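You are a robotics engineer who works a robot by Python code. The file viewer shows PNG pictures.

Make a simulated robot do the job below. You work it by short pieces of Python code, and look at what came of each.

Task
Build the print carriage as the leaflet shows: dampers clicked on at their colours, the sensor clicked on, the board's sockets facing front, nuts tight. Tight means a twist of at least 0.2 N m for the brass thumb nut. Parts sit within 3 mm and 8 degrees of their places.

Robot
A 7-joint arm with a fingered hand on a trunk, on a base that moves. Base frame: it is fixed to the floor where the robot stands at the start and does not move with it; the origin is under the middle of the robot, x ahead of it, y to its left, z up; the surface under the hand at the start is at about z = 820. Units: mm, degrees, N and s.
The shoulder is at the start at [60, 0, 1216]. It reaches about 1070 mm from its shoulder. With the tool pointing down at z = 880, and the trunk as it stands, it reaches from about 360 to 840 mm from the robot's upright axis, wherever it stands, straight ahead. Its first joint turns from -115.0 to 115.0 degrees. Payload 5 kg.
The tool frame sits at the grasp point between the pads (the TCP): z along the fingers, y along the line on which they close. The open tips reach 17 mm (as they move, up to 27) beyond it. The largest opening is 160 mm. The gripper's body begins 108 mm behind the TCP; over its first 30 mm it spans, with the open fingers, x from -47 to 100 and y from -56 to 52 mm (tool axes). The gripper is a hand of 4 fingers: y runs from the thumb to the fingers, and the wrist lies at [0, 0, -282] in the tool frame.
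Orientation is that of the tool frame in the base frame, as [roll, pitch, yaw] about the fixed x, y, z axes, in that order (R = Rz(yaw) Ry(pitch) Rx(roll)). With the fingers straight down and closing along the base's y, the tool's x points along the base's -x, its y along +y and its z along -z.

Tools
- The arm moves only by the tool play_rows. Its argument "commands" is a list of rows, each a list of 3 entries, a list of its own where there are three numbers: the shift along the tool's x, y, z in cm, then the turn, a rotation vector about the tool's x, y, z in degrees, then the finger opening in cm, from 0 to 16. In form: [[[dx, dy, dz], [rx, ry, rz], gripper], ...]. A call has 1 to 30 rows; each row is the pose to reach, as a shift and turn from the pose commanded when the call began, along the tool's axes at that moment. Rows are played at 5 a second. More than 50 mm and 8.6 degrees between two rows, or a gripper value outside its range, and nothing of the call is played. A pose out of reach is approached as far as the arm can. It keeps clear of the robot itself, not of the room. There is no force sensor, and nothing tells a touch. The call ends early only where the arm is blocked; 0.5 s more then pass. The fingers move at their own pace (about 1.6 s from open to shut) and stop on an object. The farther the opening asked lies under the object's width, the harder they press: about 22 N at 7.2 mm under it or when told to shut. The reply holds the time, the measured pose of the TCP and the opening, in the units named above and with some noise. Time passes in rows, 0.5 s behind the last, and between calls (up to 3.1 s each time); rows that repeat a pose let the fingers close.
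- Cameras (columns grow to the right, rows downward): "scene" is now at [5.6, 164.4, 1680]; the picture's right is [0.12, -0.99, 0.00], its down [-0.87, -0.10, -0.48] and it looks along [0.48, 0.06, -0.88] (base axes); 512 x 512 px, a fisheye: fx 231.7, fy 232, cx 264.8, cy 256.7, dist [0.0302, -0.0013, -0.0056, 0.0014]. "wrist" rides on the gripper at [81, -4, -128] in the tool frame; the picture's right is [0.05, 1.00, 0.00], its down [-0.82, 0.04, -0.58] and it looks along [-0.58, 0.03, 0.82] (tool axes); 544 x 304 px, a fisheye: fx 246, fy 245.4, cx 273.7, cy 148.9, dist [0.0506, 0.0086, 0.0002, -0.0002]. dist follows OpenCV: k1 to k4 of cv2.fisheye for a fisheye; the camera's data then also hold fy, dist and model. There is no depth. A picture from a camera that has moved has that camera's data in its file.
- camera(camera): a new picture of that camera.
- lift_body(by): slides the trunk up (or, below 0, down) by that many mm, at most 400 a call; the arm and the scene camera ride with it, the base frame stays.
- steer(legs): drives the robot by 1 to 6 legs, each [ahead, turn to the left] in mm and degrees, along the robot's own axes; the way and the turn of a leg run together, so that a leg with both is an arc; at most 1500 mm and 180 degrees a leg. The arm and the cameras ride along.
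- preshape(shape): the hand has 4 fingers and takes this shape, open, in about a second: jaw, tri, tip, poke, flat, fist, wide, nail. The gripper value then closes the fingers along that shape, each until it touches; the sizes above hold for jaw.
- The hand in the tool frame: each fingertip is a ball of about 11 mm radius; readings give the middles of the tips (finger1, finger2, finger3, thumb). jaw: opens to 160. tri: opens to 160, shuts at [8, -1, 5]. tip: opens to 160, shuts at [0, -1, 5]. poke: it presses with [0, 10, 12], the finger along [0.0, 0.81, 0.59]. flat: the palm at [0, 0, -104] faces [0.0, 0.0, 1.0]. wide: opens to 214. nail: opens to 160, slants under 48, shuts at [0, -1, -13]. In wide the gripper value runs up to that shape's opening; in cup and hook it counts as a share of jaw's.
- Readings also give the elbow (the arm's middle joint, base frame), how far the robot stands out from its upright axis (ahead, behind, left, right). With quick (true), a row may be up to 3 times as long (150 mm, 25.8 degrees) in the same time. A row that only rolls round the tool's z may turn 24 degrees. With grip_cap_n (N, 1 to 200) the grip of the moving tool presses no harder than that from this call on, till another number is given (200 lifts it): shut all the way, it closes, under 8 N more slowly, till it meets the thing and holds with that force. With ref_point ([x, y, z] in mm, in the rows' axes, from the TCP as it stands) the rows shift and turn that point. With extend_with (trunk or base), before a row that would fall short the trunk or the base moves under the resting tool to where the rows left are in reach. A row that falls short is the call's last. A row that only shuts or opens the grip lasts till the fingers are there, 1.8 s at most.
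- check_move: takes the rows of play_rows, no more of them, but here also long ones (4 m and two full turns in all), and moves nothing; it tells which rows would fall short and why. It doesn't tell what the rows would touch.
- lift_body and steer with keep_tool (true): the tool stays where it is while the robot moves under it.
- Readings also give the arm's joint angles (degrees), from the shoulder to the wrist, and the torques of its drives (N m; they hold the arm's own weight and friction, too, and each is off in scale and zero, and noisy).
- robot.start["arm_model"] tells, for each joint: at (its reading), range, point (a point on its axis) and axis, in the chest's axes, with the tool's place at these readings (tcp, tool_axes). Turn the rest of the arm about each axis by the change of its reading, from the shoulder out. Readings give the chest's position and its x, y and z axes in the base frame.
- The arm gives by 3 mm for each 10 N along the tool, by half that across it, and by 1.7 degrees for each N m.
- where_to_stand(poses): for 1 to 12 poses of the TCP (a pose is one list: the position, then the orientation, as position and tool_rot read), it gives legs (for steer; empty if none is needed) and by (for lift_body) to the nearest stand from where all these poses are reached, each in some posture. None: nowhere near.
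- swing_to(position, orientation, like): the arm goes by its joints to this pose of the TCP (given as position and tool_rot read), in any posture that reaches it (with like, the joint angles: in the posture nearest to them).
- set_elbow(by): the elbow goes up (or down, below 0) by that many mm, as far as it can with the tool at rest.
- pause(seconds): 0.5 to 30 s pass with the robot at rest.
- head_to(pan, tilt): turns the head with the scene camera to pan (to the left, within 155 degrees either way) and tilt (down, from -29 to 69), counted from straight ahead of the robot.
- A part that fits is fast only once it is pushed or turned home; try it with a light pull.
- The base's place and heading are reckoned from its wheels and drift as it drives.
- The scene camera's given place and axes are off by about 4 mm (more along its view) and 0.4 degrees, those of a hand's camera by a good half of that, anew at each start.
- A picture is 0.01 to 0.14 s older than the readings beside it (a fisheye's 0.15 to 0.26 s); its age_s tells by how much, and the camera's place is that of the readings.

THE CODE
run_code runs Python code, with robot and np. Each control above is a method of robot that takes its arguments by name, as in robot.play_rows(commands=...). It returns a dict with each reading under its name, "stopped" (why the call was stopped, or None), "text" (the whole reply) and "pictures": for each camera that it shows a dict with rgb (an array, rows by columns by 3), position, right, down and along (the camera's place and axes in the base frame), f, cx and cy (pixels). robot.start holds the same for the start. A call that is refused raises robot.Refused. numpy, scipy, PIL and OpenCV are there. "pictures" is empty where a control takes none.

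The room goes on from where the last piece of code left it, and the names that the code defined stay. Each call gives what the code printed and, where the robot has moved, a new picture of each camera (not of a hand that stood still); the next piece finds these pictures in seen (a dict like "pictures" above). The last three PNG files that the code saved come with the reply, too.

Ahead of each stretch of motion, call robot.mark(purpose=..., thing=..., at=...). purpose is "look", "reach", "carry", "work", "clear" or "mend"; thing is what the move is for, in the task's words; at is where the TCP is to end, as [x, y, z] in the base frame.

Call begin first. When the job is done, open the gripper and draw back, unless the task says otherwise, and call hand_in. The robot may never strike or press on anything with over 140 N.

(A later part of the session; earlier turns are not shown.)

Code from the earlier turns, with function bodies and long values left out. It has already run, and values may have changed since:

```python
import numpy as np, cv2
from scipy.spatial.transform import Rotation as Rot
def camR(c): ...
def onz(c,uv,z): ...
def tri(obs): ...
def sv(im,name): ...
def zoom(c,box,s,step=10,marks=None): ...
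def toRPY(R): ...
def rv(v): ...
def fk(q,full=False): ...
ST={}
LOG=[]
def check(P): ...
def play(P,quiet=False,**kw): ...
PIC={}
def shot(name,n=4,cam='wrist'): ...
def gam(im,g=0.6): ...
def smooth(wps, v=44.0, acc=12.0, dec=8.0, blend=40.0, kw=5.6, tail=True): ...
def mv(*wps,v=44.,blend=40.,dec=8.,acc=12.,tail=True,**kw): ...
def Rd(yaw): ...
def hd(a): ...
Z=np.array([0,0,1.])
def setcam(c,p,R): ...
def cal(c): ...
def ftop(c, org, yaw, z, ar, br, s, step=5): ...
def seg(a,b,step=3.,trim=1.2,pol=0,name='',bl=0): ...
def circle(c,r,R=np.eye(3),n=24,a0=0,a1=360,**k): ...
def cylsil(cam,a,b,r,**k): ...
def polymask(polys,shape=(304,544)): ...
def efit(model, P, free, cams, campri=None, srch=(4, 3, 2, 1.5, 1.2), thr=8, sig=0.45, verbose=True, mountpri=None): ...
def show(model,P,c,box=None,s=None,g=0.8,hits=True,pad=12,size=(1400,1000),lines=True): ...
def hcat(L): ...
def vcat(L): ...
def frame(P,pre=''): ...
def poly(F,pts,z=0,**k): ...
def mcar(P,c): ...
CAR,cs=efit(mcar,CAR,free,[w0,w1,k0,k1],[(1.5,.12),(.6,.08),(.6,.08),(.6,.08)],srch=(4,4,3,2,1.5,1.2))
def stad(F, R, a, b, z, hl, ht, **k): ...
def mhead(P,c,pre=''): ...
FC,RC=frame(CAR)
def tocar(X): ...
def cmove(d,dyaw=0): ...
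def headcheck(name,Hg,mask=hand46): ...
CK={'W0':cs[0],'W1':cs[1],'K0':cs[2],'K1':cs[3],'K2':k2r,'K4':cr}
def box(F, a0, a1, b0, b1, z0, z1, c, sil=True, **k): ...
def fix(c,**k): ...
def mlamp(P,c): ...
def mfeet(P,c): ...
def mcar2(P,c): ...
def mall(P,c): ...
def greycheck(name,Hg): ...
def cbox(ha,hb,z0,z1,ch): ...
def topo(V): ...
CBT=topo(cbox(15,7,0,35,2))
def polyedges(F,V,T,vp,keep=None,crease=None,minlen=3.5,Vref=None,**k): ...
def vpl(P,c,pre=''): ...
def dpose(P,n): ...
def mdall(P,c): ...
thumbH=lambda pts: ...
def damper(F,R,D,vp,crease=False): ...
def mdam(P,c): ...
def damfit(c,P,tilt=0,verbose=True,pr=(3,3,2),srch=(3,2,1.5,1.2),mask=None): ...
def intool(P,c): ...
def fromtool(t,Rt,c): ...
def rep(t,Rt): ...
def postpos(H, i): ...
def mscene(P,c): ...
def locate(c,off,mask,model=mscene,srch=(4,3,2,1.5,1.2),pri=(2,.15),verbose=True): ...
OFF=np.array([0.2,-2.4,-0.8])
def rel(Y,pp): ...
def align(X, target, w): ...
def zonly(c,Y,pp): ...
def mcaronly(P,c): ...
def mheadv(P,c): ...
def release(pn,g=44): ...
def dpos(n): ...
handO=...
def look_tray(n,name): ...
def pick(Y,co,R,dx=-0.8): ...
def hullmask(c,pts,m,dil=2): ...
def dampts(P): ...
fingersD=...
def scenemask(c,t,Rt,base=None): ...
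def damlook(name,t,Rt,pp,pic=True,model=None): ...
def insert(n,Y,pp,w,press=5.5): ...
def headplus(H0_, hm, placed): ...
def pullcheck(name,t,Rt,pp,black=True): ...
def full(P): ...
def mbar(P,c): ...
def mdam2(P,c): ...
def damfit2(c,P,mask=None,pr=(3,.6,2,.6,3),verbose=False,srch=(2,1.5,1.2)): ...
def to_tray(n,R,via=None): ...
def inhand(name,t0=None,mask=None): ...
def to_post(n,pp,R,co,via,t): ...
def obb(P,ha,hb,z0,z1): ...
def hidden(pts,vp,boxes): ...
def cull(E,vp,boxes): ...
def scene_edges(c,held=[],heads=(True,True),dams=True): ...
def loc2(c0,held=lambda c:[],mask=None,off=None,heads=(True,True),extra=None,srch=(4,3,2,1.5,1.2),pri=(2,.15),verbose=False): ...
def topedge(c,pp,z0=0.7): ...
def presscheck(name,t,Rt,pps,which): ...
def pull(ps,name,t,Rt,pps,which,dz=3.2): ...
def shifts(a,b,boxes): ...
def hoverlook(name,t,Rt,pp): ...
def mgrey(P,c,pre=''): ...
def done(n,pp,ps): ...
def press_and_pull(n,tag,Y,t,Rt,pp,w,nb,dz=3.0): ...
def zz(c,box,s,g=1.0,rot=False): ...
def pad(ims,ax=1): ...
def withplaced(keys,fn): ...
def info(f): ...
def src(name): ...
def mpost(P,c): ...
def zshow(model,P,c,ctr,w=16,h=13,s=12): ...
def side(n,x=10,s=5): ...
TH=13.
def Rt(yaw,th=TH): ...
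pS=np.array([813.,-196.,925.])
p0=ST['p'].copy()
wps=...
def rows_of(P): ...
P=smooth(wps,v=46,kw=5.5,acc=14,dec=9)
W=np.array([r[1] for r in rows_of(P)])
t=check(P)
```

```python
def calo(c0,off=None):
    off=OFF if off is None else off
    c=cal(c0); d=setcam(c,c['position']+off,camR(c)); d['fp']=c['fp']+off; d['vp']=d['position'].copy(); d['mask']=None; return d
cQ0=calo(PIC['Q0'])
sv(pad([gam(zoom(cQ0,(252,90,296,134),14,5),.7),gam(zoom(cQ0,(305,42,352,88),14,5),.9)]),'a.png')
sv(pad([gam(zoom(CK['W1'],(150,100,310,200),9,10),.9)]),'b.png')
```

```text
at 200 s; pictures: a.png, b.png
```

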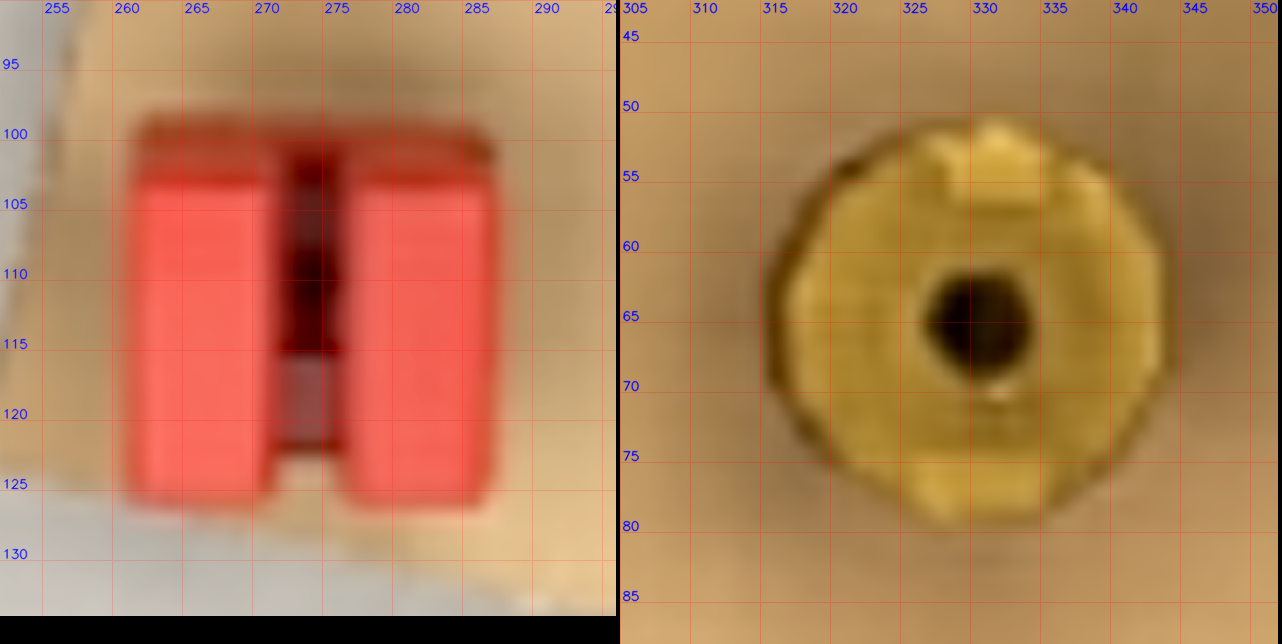

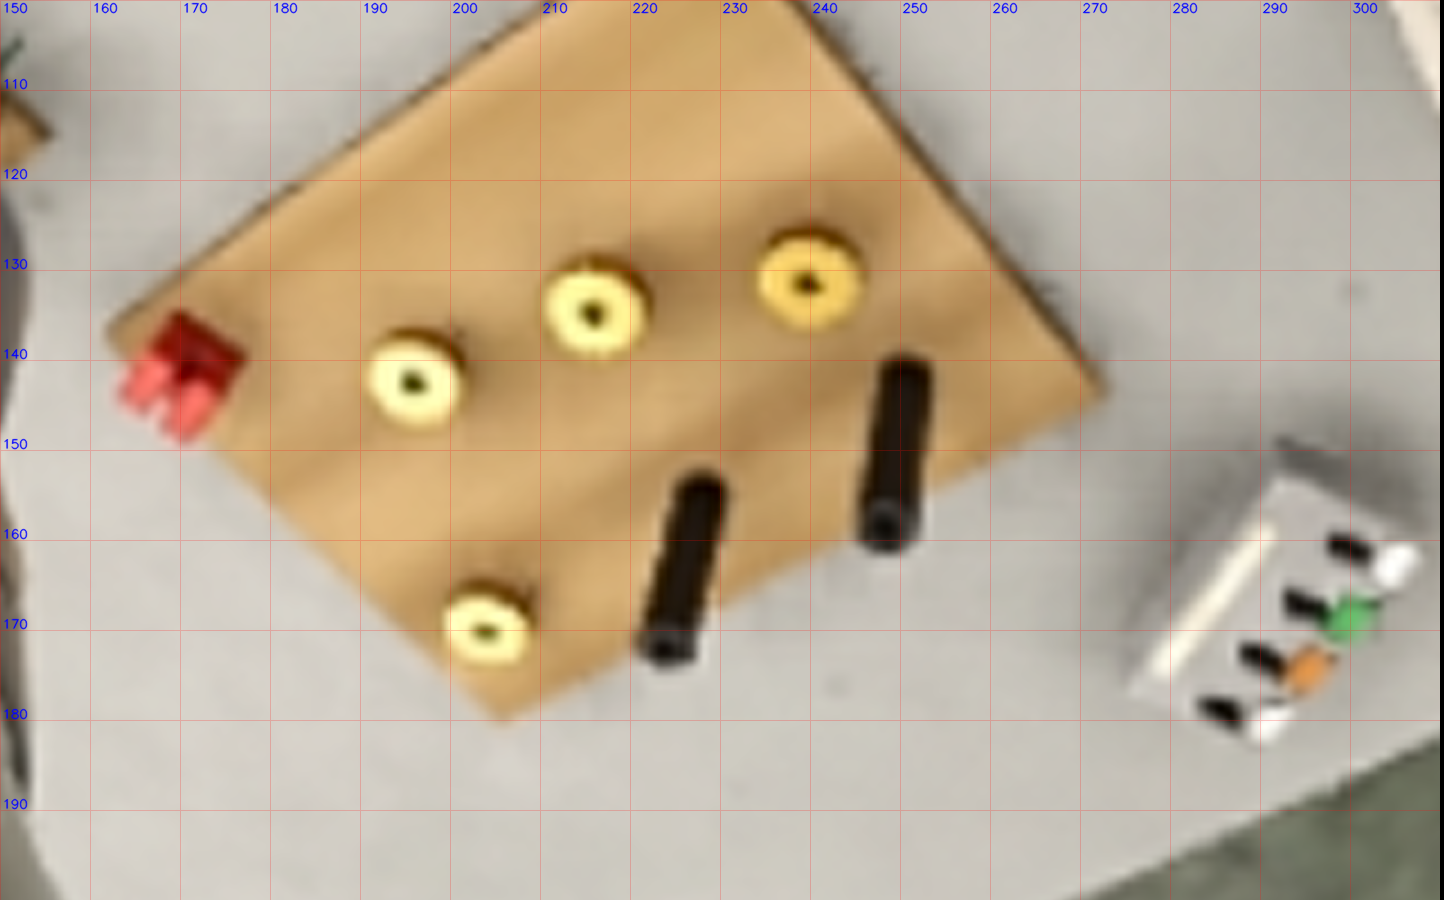

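```python
src('tri')
cW1=CK['W1']
for nm,u1,u2 in [('nut3',(196,142.5),(330.7,65.2)),('nut2',(215.8,134.8),(359,11)),('nut4',(204,170.2),(385,129.3)),('sp2',(223.8,172),(447,62)),('sens',(168.2,144.5),(273.8,114.8)),('tray',(161.7,137),(251,123)),('tray2',(205.8,180.3),(397,159.5))]:
    print(nm,tri([(cW1,u1),(cQ0,u2)]))
print(onz(cW1,(239.6,131.6),838),onz(cW1,(248.2,158.5),892))
```

```text
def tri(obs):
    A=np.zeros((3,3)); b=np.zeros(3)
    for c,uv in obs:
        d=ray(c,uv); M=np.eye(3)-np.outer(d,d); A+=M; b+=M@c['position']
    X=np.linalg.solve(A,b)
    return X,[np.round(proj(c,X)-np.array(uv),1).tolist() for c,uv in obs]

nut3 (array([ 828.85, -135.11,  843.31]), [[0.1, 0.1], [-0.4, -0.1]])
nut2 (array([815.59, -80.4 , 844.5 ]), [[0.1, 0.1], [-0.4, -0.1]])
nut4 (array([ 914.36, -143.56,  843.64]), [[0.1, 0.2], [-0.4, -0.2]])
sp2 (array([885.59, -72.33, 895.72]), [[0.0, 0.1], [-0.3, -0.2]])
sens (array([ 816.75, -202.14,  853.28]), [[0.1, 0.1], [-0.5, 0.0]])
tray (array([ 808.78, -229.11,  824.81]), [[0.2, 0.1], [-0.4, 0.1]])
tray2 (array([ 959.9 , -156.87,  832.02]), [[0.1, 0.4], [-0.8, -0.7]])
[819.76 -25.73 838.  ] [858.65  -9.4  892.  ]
at 200 s; pictures: none, as the robot has not moved
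```

```python
def msens(P,c,pre='s'):
    F,R=frame(P,pre); vp=vpl(P,c,pre); E=[]; ha,hb,H,g=P['sha'],P['shb'],P['sH'],P['sg']; w=(ha-g)/2
    for s in(1,-1):
        o=np.array([s*(g+w),0,0]); Vr=cbox(4.2,10,8,24,1)+np.array([s*6.7,0,0])
        E+=polyedges(F,cbox(w,hb,8,H,.8)+o,CBT,vp,keep=lambda m:m[2]>12 and (m[0]*s>4 or m[2]>22),crease=lambda n1,n2,m:max(n1[2],n2[2])>.99 and abs(m[1])>8,Vref=Vr,step=1.2,trim=.8,name='prong')
    E+=polyedges(F,cbox(ha,hb,0,8,.4),CBT,vp,keep=lambda m:m[2]<6,Vref=cbox(11,10,0,8,.4),step=1.5,trim=1,name='base')
    return E
def mnuts(P,c,idx=(1,2,3,4)):
    E=[]
    for i in idx:
        o=np.array([P['n%dx'%i],P['n%dy'%i],P['nz']]); d=c['position']-o; az=np.degrees(np.arctan2(d[1],d[0]))
        E+=[circle(o,P['nhr'],n=14,name='nh',bl=0)]
        if np.hypot(d[0],d[1])>0.3*d[2]:
            E+=[circle(o,P['nr'],n=20,a0=az+100,a1=az+260,name='ntop'),circle(o-Z*P['nt'],P['nr'],n=16,a0=az-65,a1=az+65,name='nbot')]
    return E
def mspac(P,c,idx=(1,2)):
    E=[]
    for i in idx:
        o=np.array([P['p%dx'%i],P['p%dy'%i],P['pz']]); b=np.array([o[0],o[1],P['tz']]); d=c['position']-o; az=np.degrees(np.arctan2(d[1],d[0]))
        E+=cylsil(c,b+Z*2,o-Z*2,P['pr'],step=4,name='cyl')+[circle(o,P['pr'],n=12,a0=az+105,a1=az+255,name='ptop'),circle(b,P['pr'],n=10,a0=az-65,a1=az+65,name='pbot'),circle(o,P['phr'],n=12,name='ph')]
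    return E
def mtray(P,c):
    F,R=frame(dict(x=P['tx'],y=P['ty'],z=P['tz'],yaw=P['tyaw']))
    return box(F,-P['tla'],P['tla'],-P['tlb'],P['tlb'],822-P['tz'],0,c,sil=True,step=6,trim=4,name='tray')
def mT(P,c):
    E=mnuts(P,c)+mspac(P,c)+mtray(P,c)+msens(dict(P,sz=P['tz']),c)
    return E+c.get('EX',[])
TR=dict(n1x=816,n1y=-26.5,n2x=815.6,n2y=-80.4,n3x=828.85,n3y=-135.1,n4x=914.4,n4y=-143.6,nz=843.7,nr=12.5,nhr=3.3,nt=8,p1x=856,p1y=-8,p2x=885.6,p2y=-72.3,pz=895.7,pr=6.5,phr=3.5,tz=830,tx=843,ty=-102,tyaw=24.2,tla=83,tlb=102,sx=816.75,sy=-202.1,syaw=35,sha=11,shb=10,sH=24,sg=2.5)
ims=[]
for c in [cW1,cQ0]:
    ims.append(ftop(c,(843,-102),24.2,830,(-110,110),(-130,130),2.8,20))
sv(pad(ims),'a.png')
```

```text
at 200 s; pictures: a.png
```

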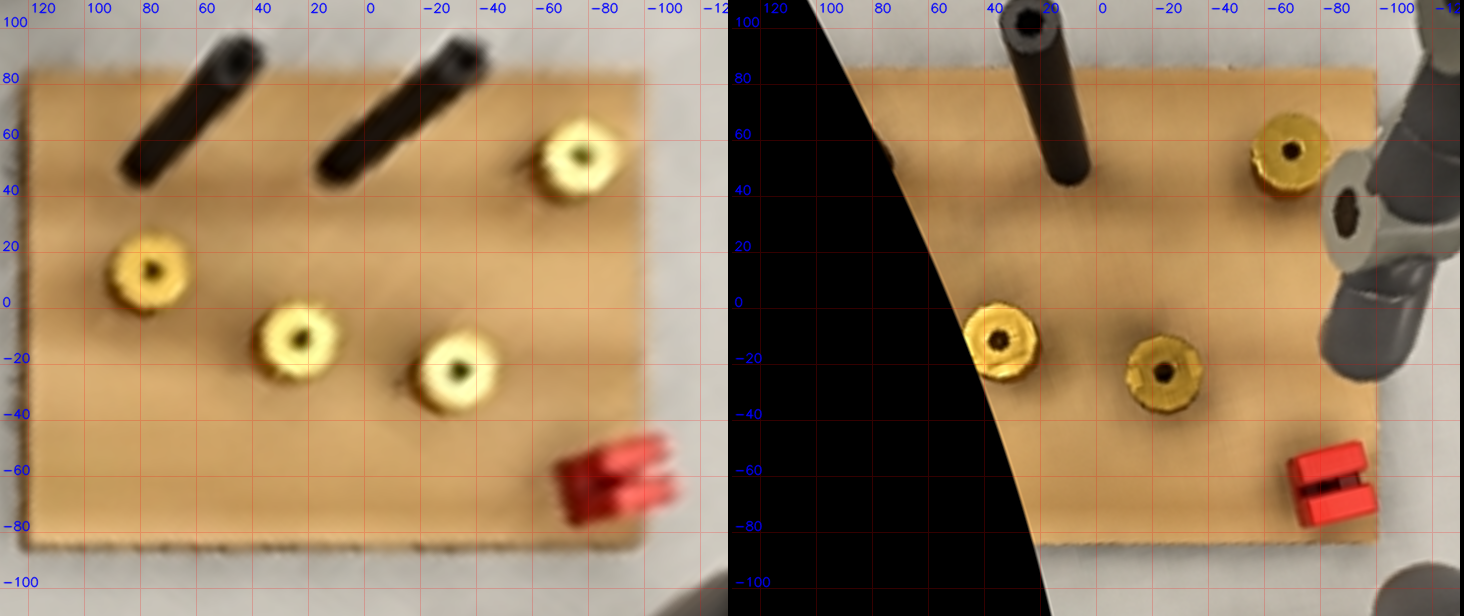

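```python
o=np.array([843,-102,0])+hd(114.2)*10; TR.update(tx=o[0],ty=o[1],tla=85,tlb=110)
X=onz(cW1,(239.6,131.6),843.7); TR.update(n1x=X[0],n1y=X[1]); X=onz(cW1,(248.2,158.5),895.7); TR.update(p1x=X[0],p1y=X[1])
def wcam(n,mask=None,car=True):
    c=CK[n] if n in CK else calo(PIC[n],np.zeros(3)); c=fix(c,mask=mask); c['name']=n
    if car: c['win']={1:False,-1:False}; c['EX']=mcar(CAR,c)
    return c
m65=polymask([[(85,304),(85,175),(150,130),(185,112),(215,112),(232,150),(205,195),(195,304)],[(330,75),(400,85),(470,130),(500,304),(340,304),(315,170),(320,130)]])
mG3=polymask([[(85,304),(85,165),(160,125),(200,112),(232,60),(325,60),(400,88),(470,140),(500,304),(340,304),(300,195),(225,195),(195,304)]])
mW1=polymask([[(85,304),(85,175),(105,115),(135,105),(152,130),(155,200),(190,304)],[(400,80),(470,110),(500,304),(340,304),(370,170)]])
cams=[wcam('W1',mW1,False),dict(cQ0,mask=handO,name='Q0'),wcam('G0',m65),wcam('G3',mG3),wcam('G1',m65,False)]
free={k:3 for k in TR}; free.update(sha=1,shb=1,sg=.5,sH=2,nr=1,nhr=.5,phr=.5,pr=.7,tyaw=1,syaw=3)
TR1,cs=efit(mT,TR,free,cams,[(.7,.08),(2,.2),(3,.25),(3,.25),(3,.25)],srch=(5,4,3,2,1.5,1.2))
sv(pad([show(mT,TR1,cs[1],box=(240,0,470,170),s=3.2),show(mT,TR1,cs[3],box=(330,0,520,140),s=3.8)]),'a.png')
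sv(pad([show(mT,TR1,cs[2],box=(280,0,500,130),s=3.3),show(mT,TR1,cs[4],box=(390,0,544,150),s=4)]),'b.png')
```

```text
n1x=816.75(0.45)  n1y=-25.31(0.41)  n2x=816.82(0.28)  n2y=-81.98(0.35)  n3x=829.79(0.31)  n3y=-137.58(0.40)  n4x=916.37(0.45)  n4y=-146.29(0.45)  nz=839.00(0.46)  nr=12.30(0.08)  nhr=3.27(0.07)  nt=0.57(0.23)  p1x=858.11(0.69)  p1y=-9.12(0.50)  p2x=887.39(0.38)  p2y=-74.02(0.38)  pz=891.15(0.39)  pr=7.89(0.04)  phr=3.60(0.09)  tz=825.19(0.55)  tx=841.08(0.33)  ty=-95.02(0.35)  tyaw=24.25(0.07)  tla=85.49(0.21)  tlb=110.79(0.27)  sx=818.30(0.34)  sy=-205.06(0.50)  syaw=37.46(0.49)  sha=12.18(0.10)  shb=11.28(0.11)  sH=22.13(0.44)  sg=2.78(0.18) | n 2219 med 0.15
   cam 0 W1 [-1.75  0.49  0.61 -0.05  0.07  0.02]
   cam 1 Q0 [ 0.3  -2.48 -2.84 -0.15 -0.06 -0.09]
   cam 2 G0 [ 1.3  -2.97 -3.07 -0.16  0.32  0.02]
   cam 3 G3 [ 1.96 -3.7  -4.35 -0.25  0.22 -0.08]
   cam 4 G1 [ 2.64 -2.48 -2.32  0.06  0.31  0.13]
at 200 s; pictures: a.png, b.png
```

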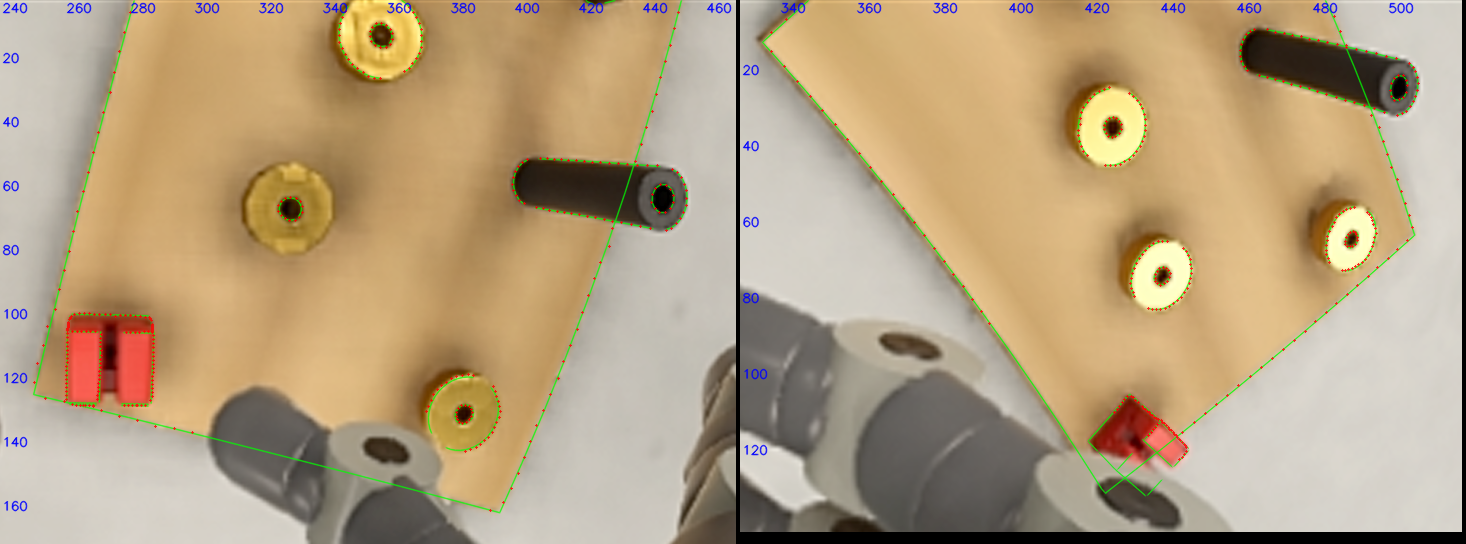

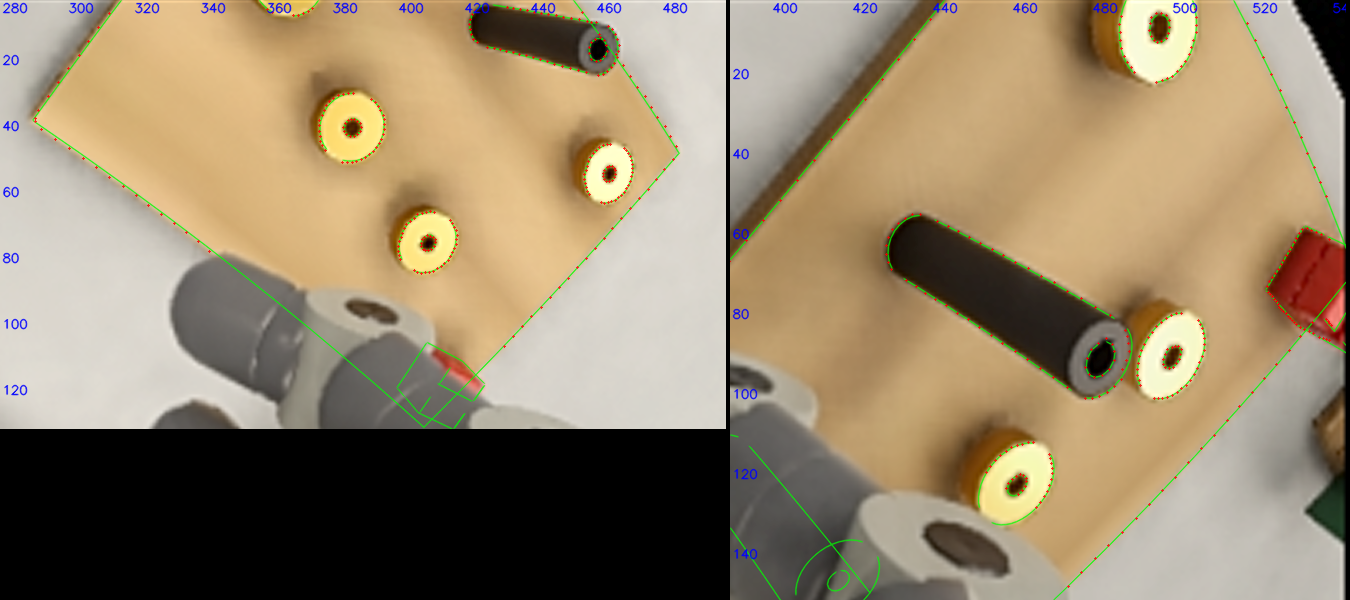

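```python
for (p,R,g),r in LOG[-62:]:
    t=r.get('fingertips'); print(round(r.get('time',0),1) if 'time' in r else '',round(g,1),r.get('grip_width'),np.round(t).astype(int).tolist(), round(p[2],1))
print(LOG[-1][1].keys())
```

```text
66.0 64.9 [[30, 43, 6], [0, 43, 6], [-31, 43, 6], [0, -45, 4]] 905.0
 64.0 64.9 [[30, 43, 6], [0, 43, 6], [-31, 43, 6], [0, -45, 4]] 847.2
 34 43.3 [[30, 31, 5], [0, 31, 6], [-29, 31, 6], [0, -33, 4]] 847.2
 34.0 43.2 [[30, 31, 5], [0, 31, 6], [-29, 31, 6], [0, -33, 4]] 990.0
 34.0 43.2 [[30, 31, 5], [0, 31, 6], [-29, 31, 6], [0, -33, 4]] 928.4
 34.0 43.1 [[30, 31, 5], [0, 31, 6], [-29, 31, 6], [0, -33, 4]] 888.9
 34.0 42.7 [[30, 30, 6], [0, 30, 6], [-30, 30, 6], [0, -33, 4]] 876.7
 52 50.1 [[30, 34, 6], [0, 35, 6], [-31, 34, 6], [1, -37, 4]] 876.7
 160.0 159.9 [[29, 90, 6], [-1, 90, 6], [-30, 90, 6], [0, -92, 4]] 943.8
 44 45.4 [[30, 124, -13], [1, 28, 6], [-30, 123, -13], [0, -38, 4]] 863.0
 20 29.8 [[30, 98, 4], [0, 21, 5], [-30, 108, -2], [1, -25, 3]] 863.0
 20.0 29.3 [[30, 94, 5], [0, 21, 5], [-30, 108, -2], [1, -25, 3]] 930.0
 20.0 29.3 [[30, 94, 5], [0, 21, 5], [-30, 108, -2], [1, -25, 3]] 914.2
 20.0 29.4 [[30, 94, 5], [0, 21, 3], [-30, 108, -2], [1, -25, 3]] 906.9
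 20.0 30.3 [[30, 94, 5], [0, 21, 3], [-30, 108, -2], [1, -25, 3]] 903.9
 20.0 29.6 [[30, 94, 5], [0, 22, 4], [-30, 108, -2], [0, -26, 3]] 914.6
 44 44.0 [[30, 123, -14], [0, 32, 6], [-30, 124, -15], [0, -34, 4]] 911.7
 44.0 44.6 [[30, 125, -15], [0, 32, 6], [-30, 123, -14], [0, -36, 4]] 904.7
 20 27.6 [[30, 103, 2], [0, 22, 5], [-30, 100, 3], [0, -26, 3]] 865.6
 20.0 27.6 [[30, 94, 4], [0, 22, 5], [-30, 94, 4], [0, -26, 3]] 929.3
 20.0 28.1 [[30, 94, 4], [0, 22, 5], [-30, 94, 4], [1, -25, 3]] 909.5
 20.0 27.8 [[30, 94, 4], [0, 22, 5], [-30, 94, 4], [0, -26, 3]] 917.8
 44 44.8 [[31, 125, -14], [0, 32, 6], [-31, 121, -10], [0, -34, 4]] 914.8
 44.0 44.4 [[30, 125, -15], [0, 32, 6], [-30, 126, -14], [0, -34, 4]] 904.7
 20 30.0 [[30, 105, 2], [0, 20, 4], [-30, 98, 3], [0, -27, 3]] 865.7
 20.0 30.0 [[30, 105, 0], [0, 20, 4], [-31, 95, 6], [0, -26, 3]] 928.6
 20.0 30.3 [[30, 106, 0], [0, 20, 4], [-31, 95, 6], [0, -26, 3]] 908.2
 20.0 30.0 [[30, 106, 0], [0, 21, 6], [-31, 95, 6], [0, -26, 3]] 916.7
 44 44.1 [[30, 118, -9], [0, 32, 6], [-31, 121, -12], [0, -35, 3]] 913.5
 44.0 43.9 [[29, 122, -12], [0, 32, 6], [-30, 121, -12], [0, -35, 3]] 903.8
 20 30.0 [[30, 102, 1], [1, 22, 5], [-30, 101, 2], [0, -25, 2]] 866.5
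 20.0 29.9 [[30, 100, 3], [1, 22, 5], [-30, 95, 5], [0, -25, 2]] 928.1
 20.0 30.6 [[30, 100, 3], [0, 22, 4], [-30, 95, 5], [0, -25, 4]] 908.3
 20.0 29.8 [[30, 100, 3], [0, 22, 5], [-30, 95, 5], [1, -25, 2]] 917.0
 20.0 29.9 [[30, 100, 3], [0, 22, 5], [-30, 95, 5], [1, -25, 2]] 919.0
 44 44.3 [[30, 124, -15], [0, 32, 6], [-30, 119, -10], [0, -34, 4]] 914.8
 44.0 44.6 [[30, 124, -14], [0, 32, 6], [-30, 124, -15], [0, -34, 4]] 904.1
 20 30.6 [[30, 98, 3], [0, 22, 5], [-30, 100, 2], [-1, -25, 3]] 866.4
 20.0 30.3 [[30, 94, 3], [0, 21, 4], [-30, 94, 3], [-1, -25, 3]] 927.4
 20.0 30.4 [[30, 94, 3], [-1, 22, 4], [-30, 94, 3], [-1, -25, 3]] 908.9
 20.0 30.4 [[30, 94, 3], [0, 21, 6], [-30, 94, 3], [-1, -25, 3]] 918.4
 44 44.0 [[30, 124, -14], [0, 32, 6], [-30, 122, -12], [0, -34, 4]] 914.4
 44.0 44.3 [[30, 124, -14], [0, 32, 6], [-30, 122, -12], [0, -34, 4]] 904.4
 20 27.8 [[31, 100, 1], [0, 22, 6], [-30, 100, 2], [0, -26, 3]] 867.2
 20.0 27.1 [[29, 95, 4], [0, 22, 6], [-30, 96, 4], [0, -26, 3]] 928.4
 20.0 28.5 [[29, 95, 4], [0, 22, 6], [-30, 96, 4], [-1, -25, 2]] 910.4
 20.0 28.3 [[29, 95, 4], [0, 22, 6], [-30, 96, 4], [0, -25, 3]] 919.7
 44 42.5 [[29, 123, -14], [1, 32, 6], [-30, 123, -14], [0, -35, 4]] 914.9
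 44.0 42.6 [[30, 123, -14], [1, 32, 6], [-30, 124, -14], [0, -35, 4]] 904.4
 20 28.7 [[30, 106, 0], [0, 21, 6], [-30, 105, 0], [0, -25, 4]] 866.5
 20.0 28.2 [[30, 100, 4], [0, 21, 6], [-30, 101, 2], [0, -25, 4]] 929.2
 20.0 29.0 [[30, 100, 4], [0, 21, 6], [-30, 101, 2], [0, -25, 2]] 910.7
 20.0 28.5 [[30, 100, 4], [0, 21, 6], [-30, 101, 2], [0, -25, 2]] 919.7
 44 43.1 [[31, 122, -11], [0, 31, 6], [-30, 123, -14], [0, -34, 4]] 915.7
 44.0 43.1 [[31, 122, -11], [0, 31, 6], [-31, 122, -13], [0, -34, 4]] 904.4
 20 29.2 [[31, 106, 0], [0, 20, 6], [-30, 104, 0], [1, -26, 3]] 865.6
 20.0 28.8 [[30, 94, 5], [0, 20, 6], [-29, 96, 4], [1, -26, 3]] 926.7
 20.0 29.7 [[30, 94, 5], [0, 20, 6], [-29, 96, 4], [0, -25, 3]] 907.7
 20.0 29.1 [[30, 94, 5], [0, 20, 6], [-29, 96, 4], [0, -25, 3]] 917.0
 44 43.5 [[30, 123, -13], [0, 31, 7], [-30, 124, -14], [0, -35, 3]] 913.2
 44.0 43.9 [[30, 125, -16], [0, 33, 6], [-30, 123, -13], [0, -35, 3]] 990.0
 40.0 41.3 [[30, 125, -16], [0, 32, 6], [-30, 123, -13], [0, -34, 5]] 925.0
dict_keys(['stopped', 'text', 'clock', 'position', 'tool_rot', 'grip_width', 'shape', 'fingertips', 'joint angles', 'joint torques', 'elbow', "joints allow a turn about the tool's z of", 'trunk travel left (down, up)', 'robot x, y, heading', 'stands out', 'chest position', 'chest axes', 'head pan, tilt'])
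at 200 s; pictures: none, as the robot has not moved
```

```python
def RS(yaw,th=15.,ph=3.5): return rv(hd(yaw-90)*ph)@Rd(yaw-90)@rv([0,th,0])   # yaw: heading of the fingers' side
R=RS(37.5); print(np.round(R,3), (R@[0,1,0])[2])
cS=np.array([817.8,-200.2,846.5])+hd(37.5-90)*1.5
CP=np.array([0,-1.8,4.5])
pg=cS-R@CP
P=smooth([(pg+Z*22,R,38),(pg,R,38)]); print(pg,len(P),check(P))
r=ST['r']; print(r['stands out'],r['chest position'],r['robot x, y, heading'])
q=np.array(r['joint angles'],float)
for q4 in [5,10,15,20,25,30,36]:
    qq=q.copy(); qq[3]=q4; p,Rr,pts,axs=fk(qq,True); print(q4,np.linalg.norm(p-Rr[:,2]*282-pts[1]))
```

```text
[[-0.6   0.79 -0.11]
 [ 0.76  0.61  0.24]
 [ 0.26  0.06 -0.96]] 0.061048539534856866
[ 820.64 -201.38  850.95] 7 every row is in reach

[900.0, 302.0, 345.0, 345.0] [61.3, -2.6, 1215.9] [61.0, -2.9, -12.0]
5 782.6117725721341
10 783.8394464731236
15 783.5751339254804
20 781.8193381609591
25 778.575402089621
30 773.8495019502382
36 766.2350958394591
at 200 s; pictures: scene, wrist
```

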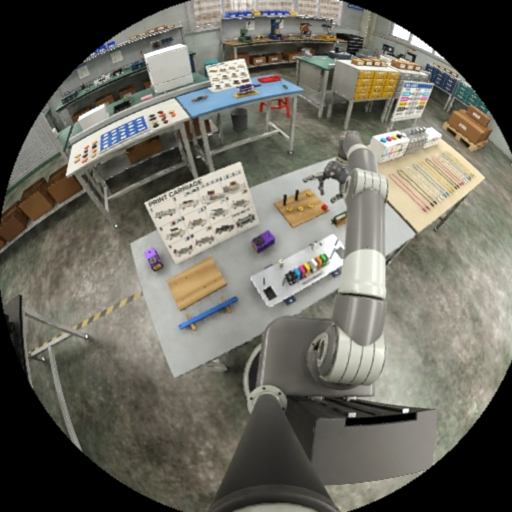

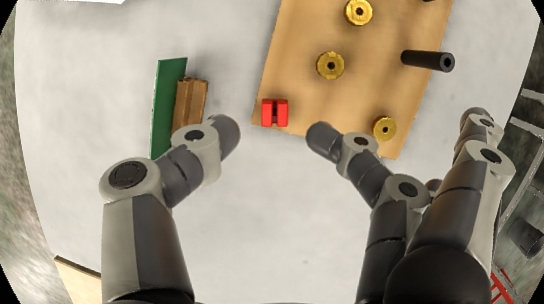

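```python
for u in [(158,60),(150,158)]: print(onz(cQ0,u,880)-[818,-205,0])
r=mv((pg+Z*23,R,40)); c=shot('Q1'); cQ1=calo(c)
SN={k:TR1[k] for k in ['sx','sy','syaw','sha','shb','sH','sg']}; SN['sz']=TR1['tz']
cQ0m=cs[1]
d0=cQ0m['position']-cal(PIC['Q0'])['position']; print(d0)
cQ1=calo(c,d0); cQ1['mask']=handO; cQ1['name']='Q1'
TR2,cs2=efit(mT,TR1,free,cs+[cQ1],[(.7,.08)]*5+[(2,.25)],srch=(4,3,2,1.5,1.2))
print(cs2[-1]['position']-cal(c)['position'], cs2[-1]['fp']-ST['p'])
sv(show(mT,TR2,cs2[-1],box=(150,0,500,200),s=4),'a.png')
```

```text
[-105.06  -12.    880.  ]
[-68.43 -90.39 880.  ]
t 201.7 pos [820.2, -203.2, 873.7] rot [176.5, -14.7, 128.3] grip 41.3 stopped None
   q [7.6, 82.1, 2.4, 26.0, -22.0, 99.3, -89.4] tau [-0.85, -35.72, 1.04, -11.55, 0.5, 0.04, 0.08] trunk [-825.0, 165.0]
   err [-0.44 -1.82 -0.25] rot err [-0.29 -0.08 -0.11]
[ 0.43 -4.44 -3.78]
n1x=816.93(0.41)  n1y=-25.40(0.34)  n2x=817.00(0.21)  n2y=-82.36(0.24)  n3x=830.02(0.23)  n3y=-138.07(0.28)  n4x=916.78(0.32)  n4y=-146.83(0.30)  nz=838.21(0.34)  nr=12.46(0.07)  nhr=3.26(0.06)  nt=0.45(0.21)  p1x=858.46(0.67)  p1y=-9.19(0.45)  p2x=887.74(0.28)  p2y=-74.35(0.24)  pz=890.56(0.28)  pr=7.91(0.03)  phr=3.60(0.07)  tz=824.29(0.41)  tx=841.32(0.24)  ty=-95.31(0.24)  tyaw=24.20(0.06)  tla=85.82(0.16)  tlb=111.27(0.20)  sx=818.50(0.24)  sy=-205.70(0.35)  syaw=37.47(0.33)  sha=12.22(0.07)  shb=11.19(0.07)  sH=22.30(0.37)  sg=2.54(0.13) | n 2565 med 0.15
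   cam 0 W1 [-0.91  0.42  0.75 -0.04 -0.    0.03]
   cam 1 Q0 [ 0.11 -0.53 -0.15 -0.02 -0.01  0.  ]
   cam 2 G0 [ 0.02 -0.05 -0.03 -0.    0.01 -0.01]
   cam 3 G3 [-0.08  0.01 -0.08 -0.02  0.02 -0.02]
   cam 4 G1 [ 0.29 -0.28 -0.5   0.01 -0.    0.04]
   cam 5 Q1 [ 0.32 -0.23 -0.47 -0.18 -0.08 -0.09]
[ 0.61 -4.15 -4.4 ] [ 0.75 -5.64 -4.41]
at 202 s; pictures: scene, wrist, a.png
```

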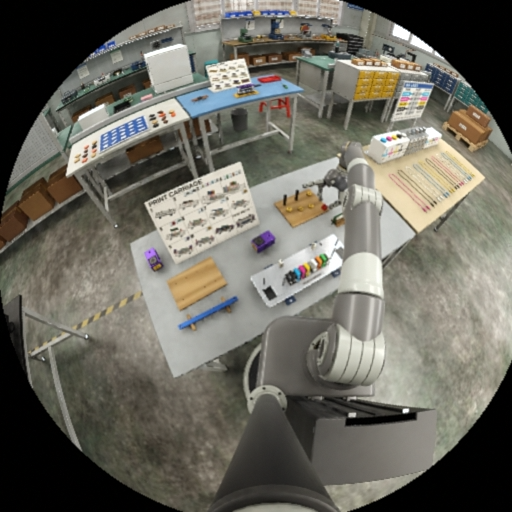

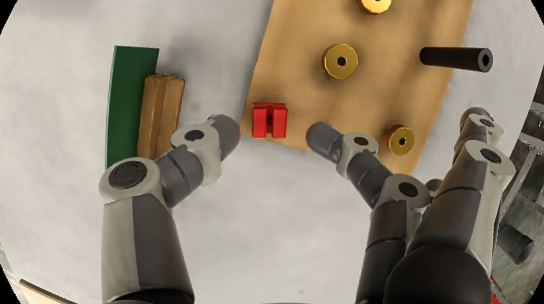

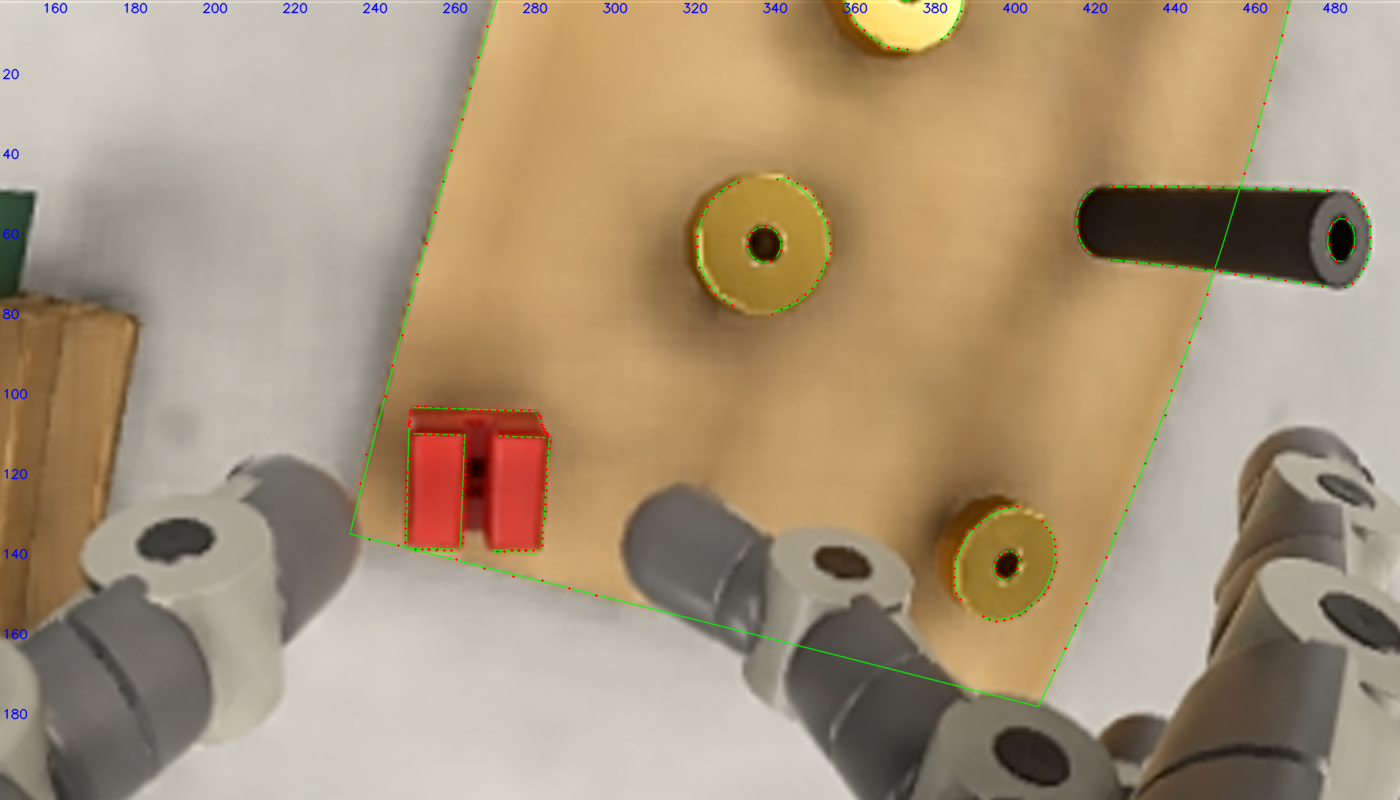

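```python
P=smooth([(pg,R,36)],v=14,tail=False)
r=play(P+[(pg,R,14)],grip_cap_n=7)
print(r['fingertips'])
c=shot('Q2'); sv(zoom(c,(150,20,544,250),3.5,20),'a.png')
```

```text
t 204.0 pos [819.7, -202.2, 851.4] rot [176.5, -14.7, 128.3] grip 20.7 stopped None
   q [7.6, 85.3, 2.4, 23.1, -21.9, 99.0, -89.4] tau [-0.27, -36.18, 0.4, -11.09, 0.46, 0.28, 0.0] trunk [-825.0, 165.0]
   err [-0.94 -0.82  0.45] rot err [-0.29 -0.08 -0.11]
[[30.0, 111.2, -4.1], [-0.9, 19.9, 6.8], [-30.0, 106.8, -1.0], [0.2, -22.6, 3.6]]
at 204 s; pictures: scene, wrist, a.png
```

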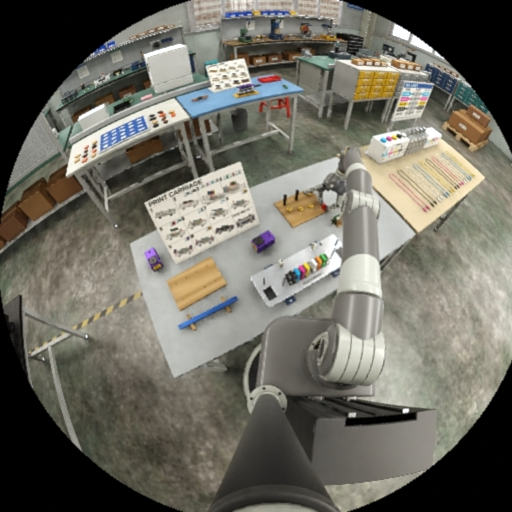

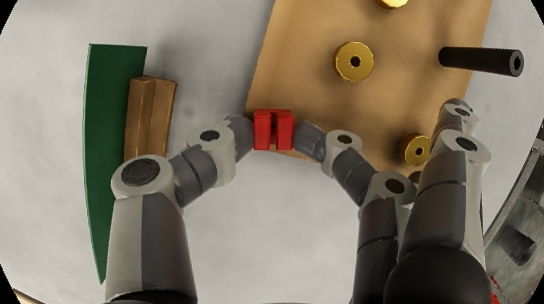

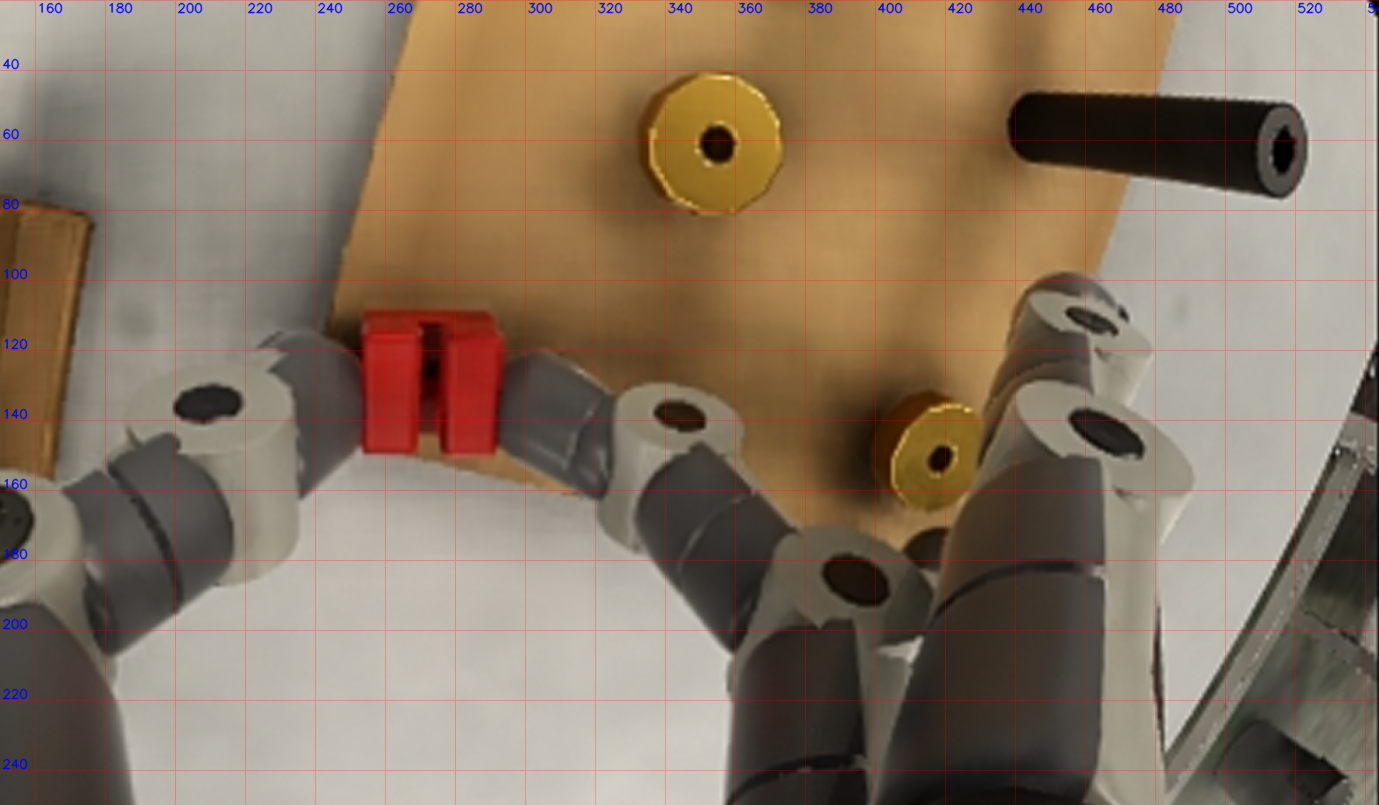

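```python
dQ=cs2[-1]['position']-cal(PIC['Q1'])['position']
cQ2=calo(PIC['Q2'],dQ); cQ2['mask']=fingersD; cQ2['name']='Q2'
def mTn(P,c): return mnuts(P,c,(3,4))+mspac(P,c,(2,))+mtray(P,c)[:]+msens(P,c)
Q=dict(TR2,sz=TR2['tz'],srx=0,sry=0)
Q2,(cQ2,)=efit(mTn,Q,dict(sx=2,sy=2,syaw=2,sz=.3,srx=.5,sry=.5,n4x=2,n4y=2),[cQ2],[(1.5,.2)],srch=(4,3,2,1.5,1.2))
SD={k:TR2[k] for k in['sha','shb','sH','sg']}
Ps=dict(x=Q2['sx'],y=Q2['sy'],z=Q2['sz'],yaw=Q2['syaw'],rx=Q2['srx'],ry=Q2['sry'])
tS,RtS=intool(Ps,cQ2); print(tS,Rot.from_matrix(RtS.T@(R.T@rv([0,0,37.5]))).as_rotvec(degrees=True))
post=FC(72.1,-122,0)
Rp=rv([0,0,24.17])@RtS.T; ph_=post+Z*26+RC@np.array([.5,3,1.2])-Rp@tS; print(ph_,toRPY(Rp))
robot.mark(purpose='carry',thing='sensor',at=(ph_-Z*26).tolist())
p0=ST['p'].copy()
P=smooth([(p0+Z*75+np.array([-15,5,0]),ST['R'],14,None,45),(ph_+Z*16+RC@np.array([14,-8,0]),Rp,14,None,25),(ph_,Rp,14)])
t=check(P); print(len(P),t)
if t.startswith('every'):
    play(P[:3],quiet=True); r=play(P[3:],grip_cap_n=200); print(r['fingertips']); c=shot('Q3'); sv(zoom(c,(100,0,450,230),4,20),'a.png')
```

```text
sx=819.66(0.17)  sy=-205.58(0.15)  syaw=38.70(0.43)  sz=824.23(0.28)  srx=-0.17(0.34)  sry=-0.13(0.35)  n4x=916.82(0.47)  n4y=-147.28(0.46) | n 252 med 0.18
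   cam 0 Q2 [ 0.42 -1.81 -1.72 -0.17 -0.1  -0.02]
[-2.63 -1.04 20.92] [-0.17  0.11 -1.31]
[ 596.23 -126.15  906.49] [176.49 -14.8  113.77]
13 every row is in reach

t 207.3 pos [596.4, -128.6, 906.3] rot [176.5, -14.5, 113.8] grip 20.3 stopped None
   q [12.4, 40.0, 4.8, 107.6, 2.3, 48.1, -68.5] tau [-0.51, -24.54, 0.85, -7.41, 0.29, 0.18, 0.06] trunk [-825.0, 165.0]
   err [ 0.17 -2.45 -0.19] rot err [-0.28 -0.11  0.03]
[[30.6, 94.5, 3.5], [-0.1, 19.0, 5.6], [-30.1, 94.3, 3.3], [0.7, -21.1, 3.1]]
at 207 s; pictures: scene, wrist, a.png
```

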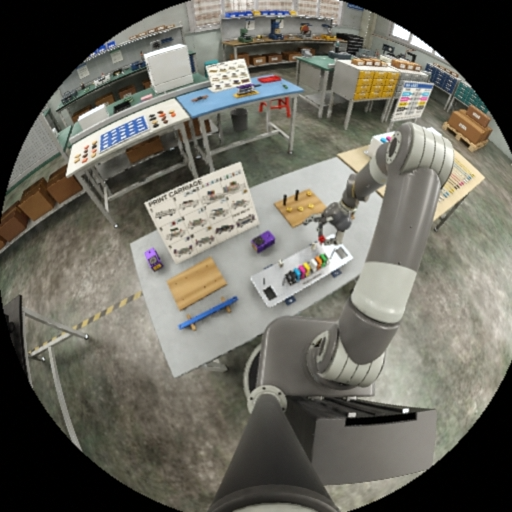

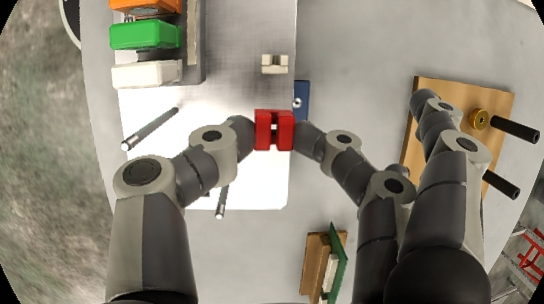

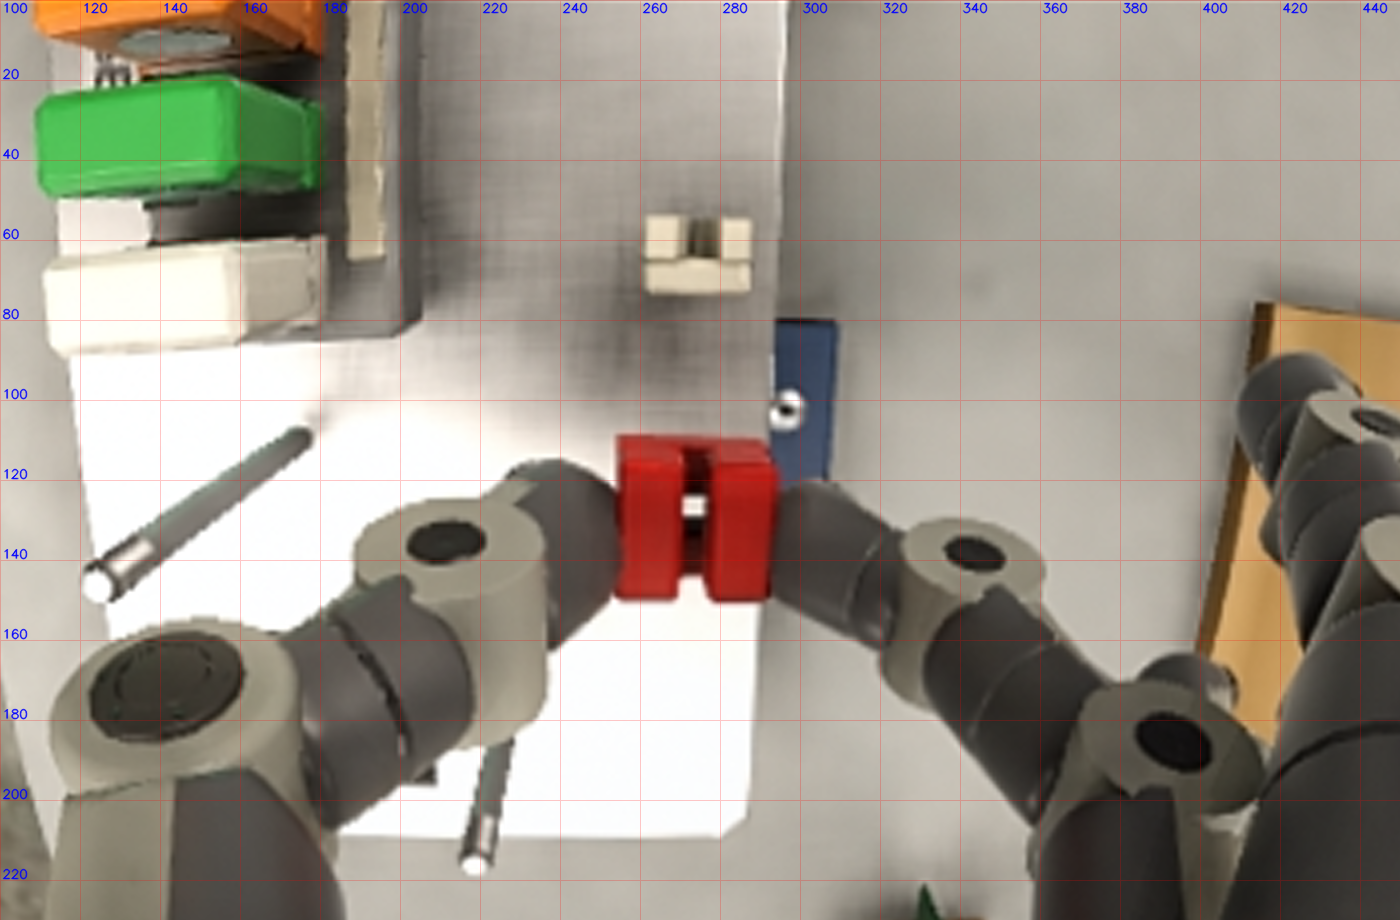

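```python
mSens=polymask([[(85,304),(105,175),(150,150),(185,135),(188,120),(228,112),(250,108),(296,108),(330,122),(365,135),(400,160),(405,90),(440,84),(500,150),(500,304),(345,304),(350,210),(315,170),(290,155),(250,155),(240,190),(185,208),(192,304)]])
print(mSens.dtype,mSens[0,0],fingersD[0,0],fingersD[300,150])
def locS(name,pri=(2,.2)):
    c=loc2(cal(PIC[name]),mask=mSens,verbose=True,pri=pri)
    P0=fromtool(tS,RtS,c); Q=dict(SD,**{'s'+k:v for k,v in P0.items()})
    mm=lambda P,cc:[e for e in msens(P,cc)]
    Q1,(cc,)=efit(mm,Q,dict(sx=2,sy=2,sz=.7,syaw=2,srx=1,sry=1),[fix(c)],srch=(3,2,1.5,1.2))
    Pn={k:Q1['s'+k] for k in P0}
    print('sensor',tocar([Pn['x'],Pn['y'],Pn['z']])-[72.1,-122,0],'yaw',Pn['yaw']-24.17,'tilt',RC.T@[Pn['rx'],Pn['ry'],0],'intool',intool(Pn,c)[0],'cmd-model',RC.T@(ST['p']-c['fp']))
    return c,Pn,Q1,cc
cQ3,Pn,Q1,cc=locS('Q3')
sv(show(lambda P,c:cQ3['E'],CAR,cQ3,box=(90,0,330,230),s=4),'a.png')
def mpost2(P,c): return [seg(FC(72.1+a0,-122+b0,7),FC(72.1+a1,-122+b1,7)) for a0,b0,a1,b1 in[(-7,2.5,7,2.5),(7,2.5,7,-2.5),(7,-2.5,-7,-2.5),(-7,-2.5,-7,2.5)]]
sv(show(lambda P,c:msens(P,c)+mpost2(P,c),Q1,cc,box=(240,95,310,160),s=14,g=.6),'b.png')
```

```text
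uint8 0 0 1
 | n 269 med 0.18
   cam 0  [ 0.28  1.95 -0.44 -0.29 -0.03  0.04]
sx=595.76(0.13)  sy=-125.82(0.15)  sz=883.83(0.50)  syaw=23.06(0.39)  srx=-0.87(0.40)  sry=0.92(0.42) | n 103 med 0.25
sensor [-0.05  0.69 25.47] yaw -1.1146254057089457 tilt [-0.42  1.19  0.  ] intool [-3.   -1.28 20.99] cmd-model [0.27 1.82 1.54]
at 207 s; pictures: a.png, b.png
```

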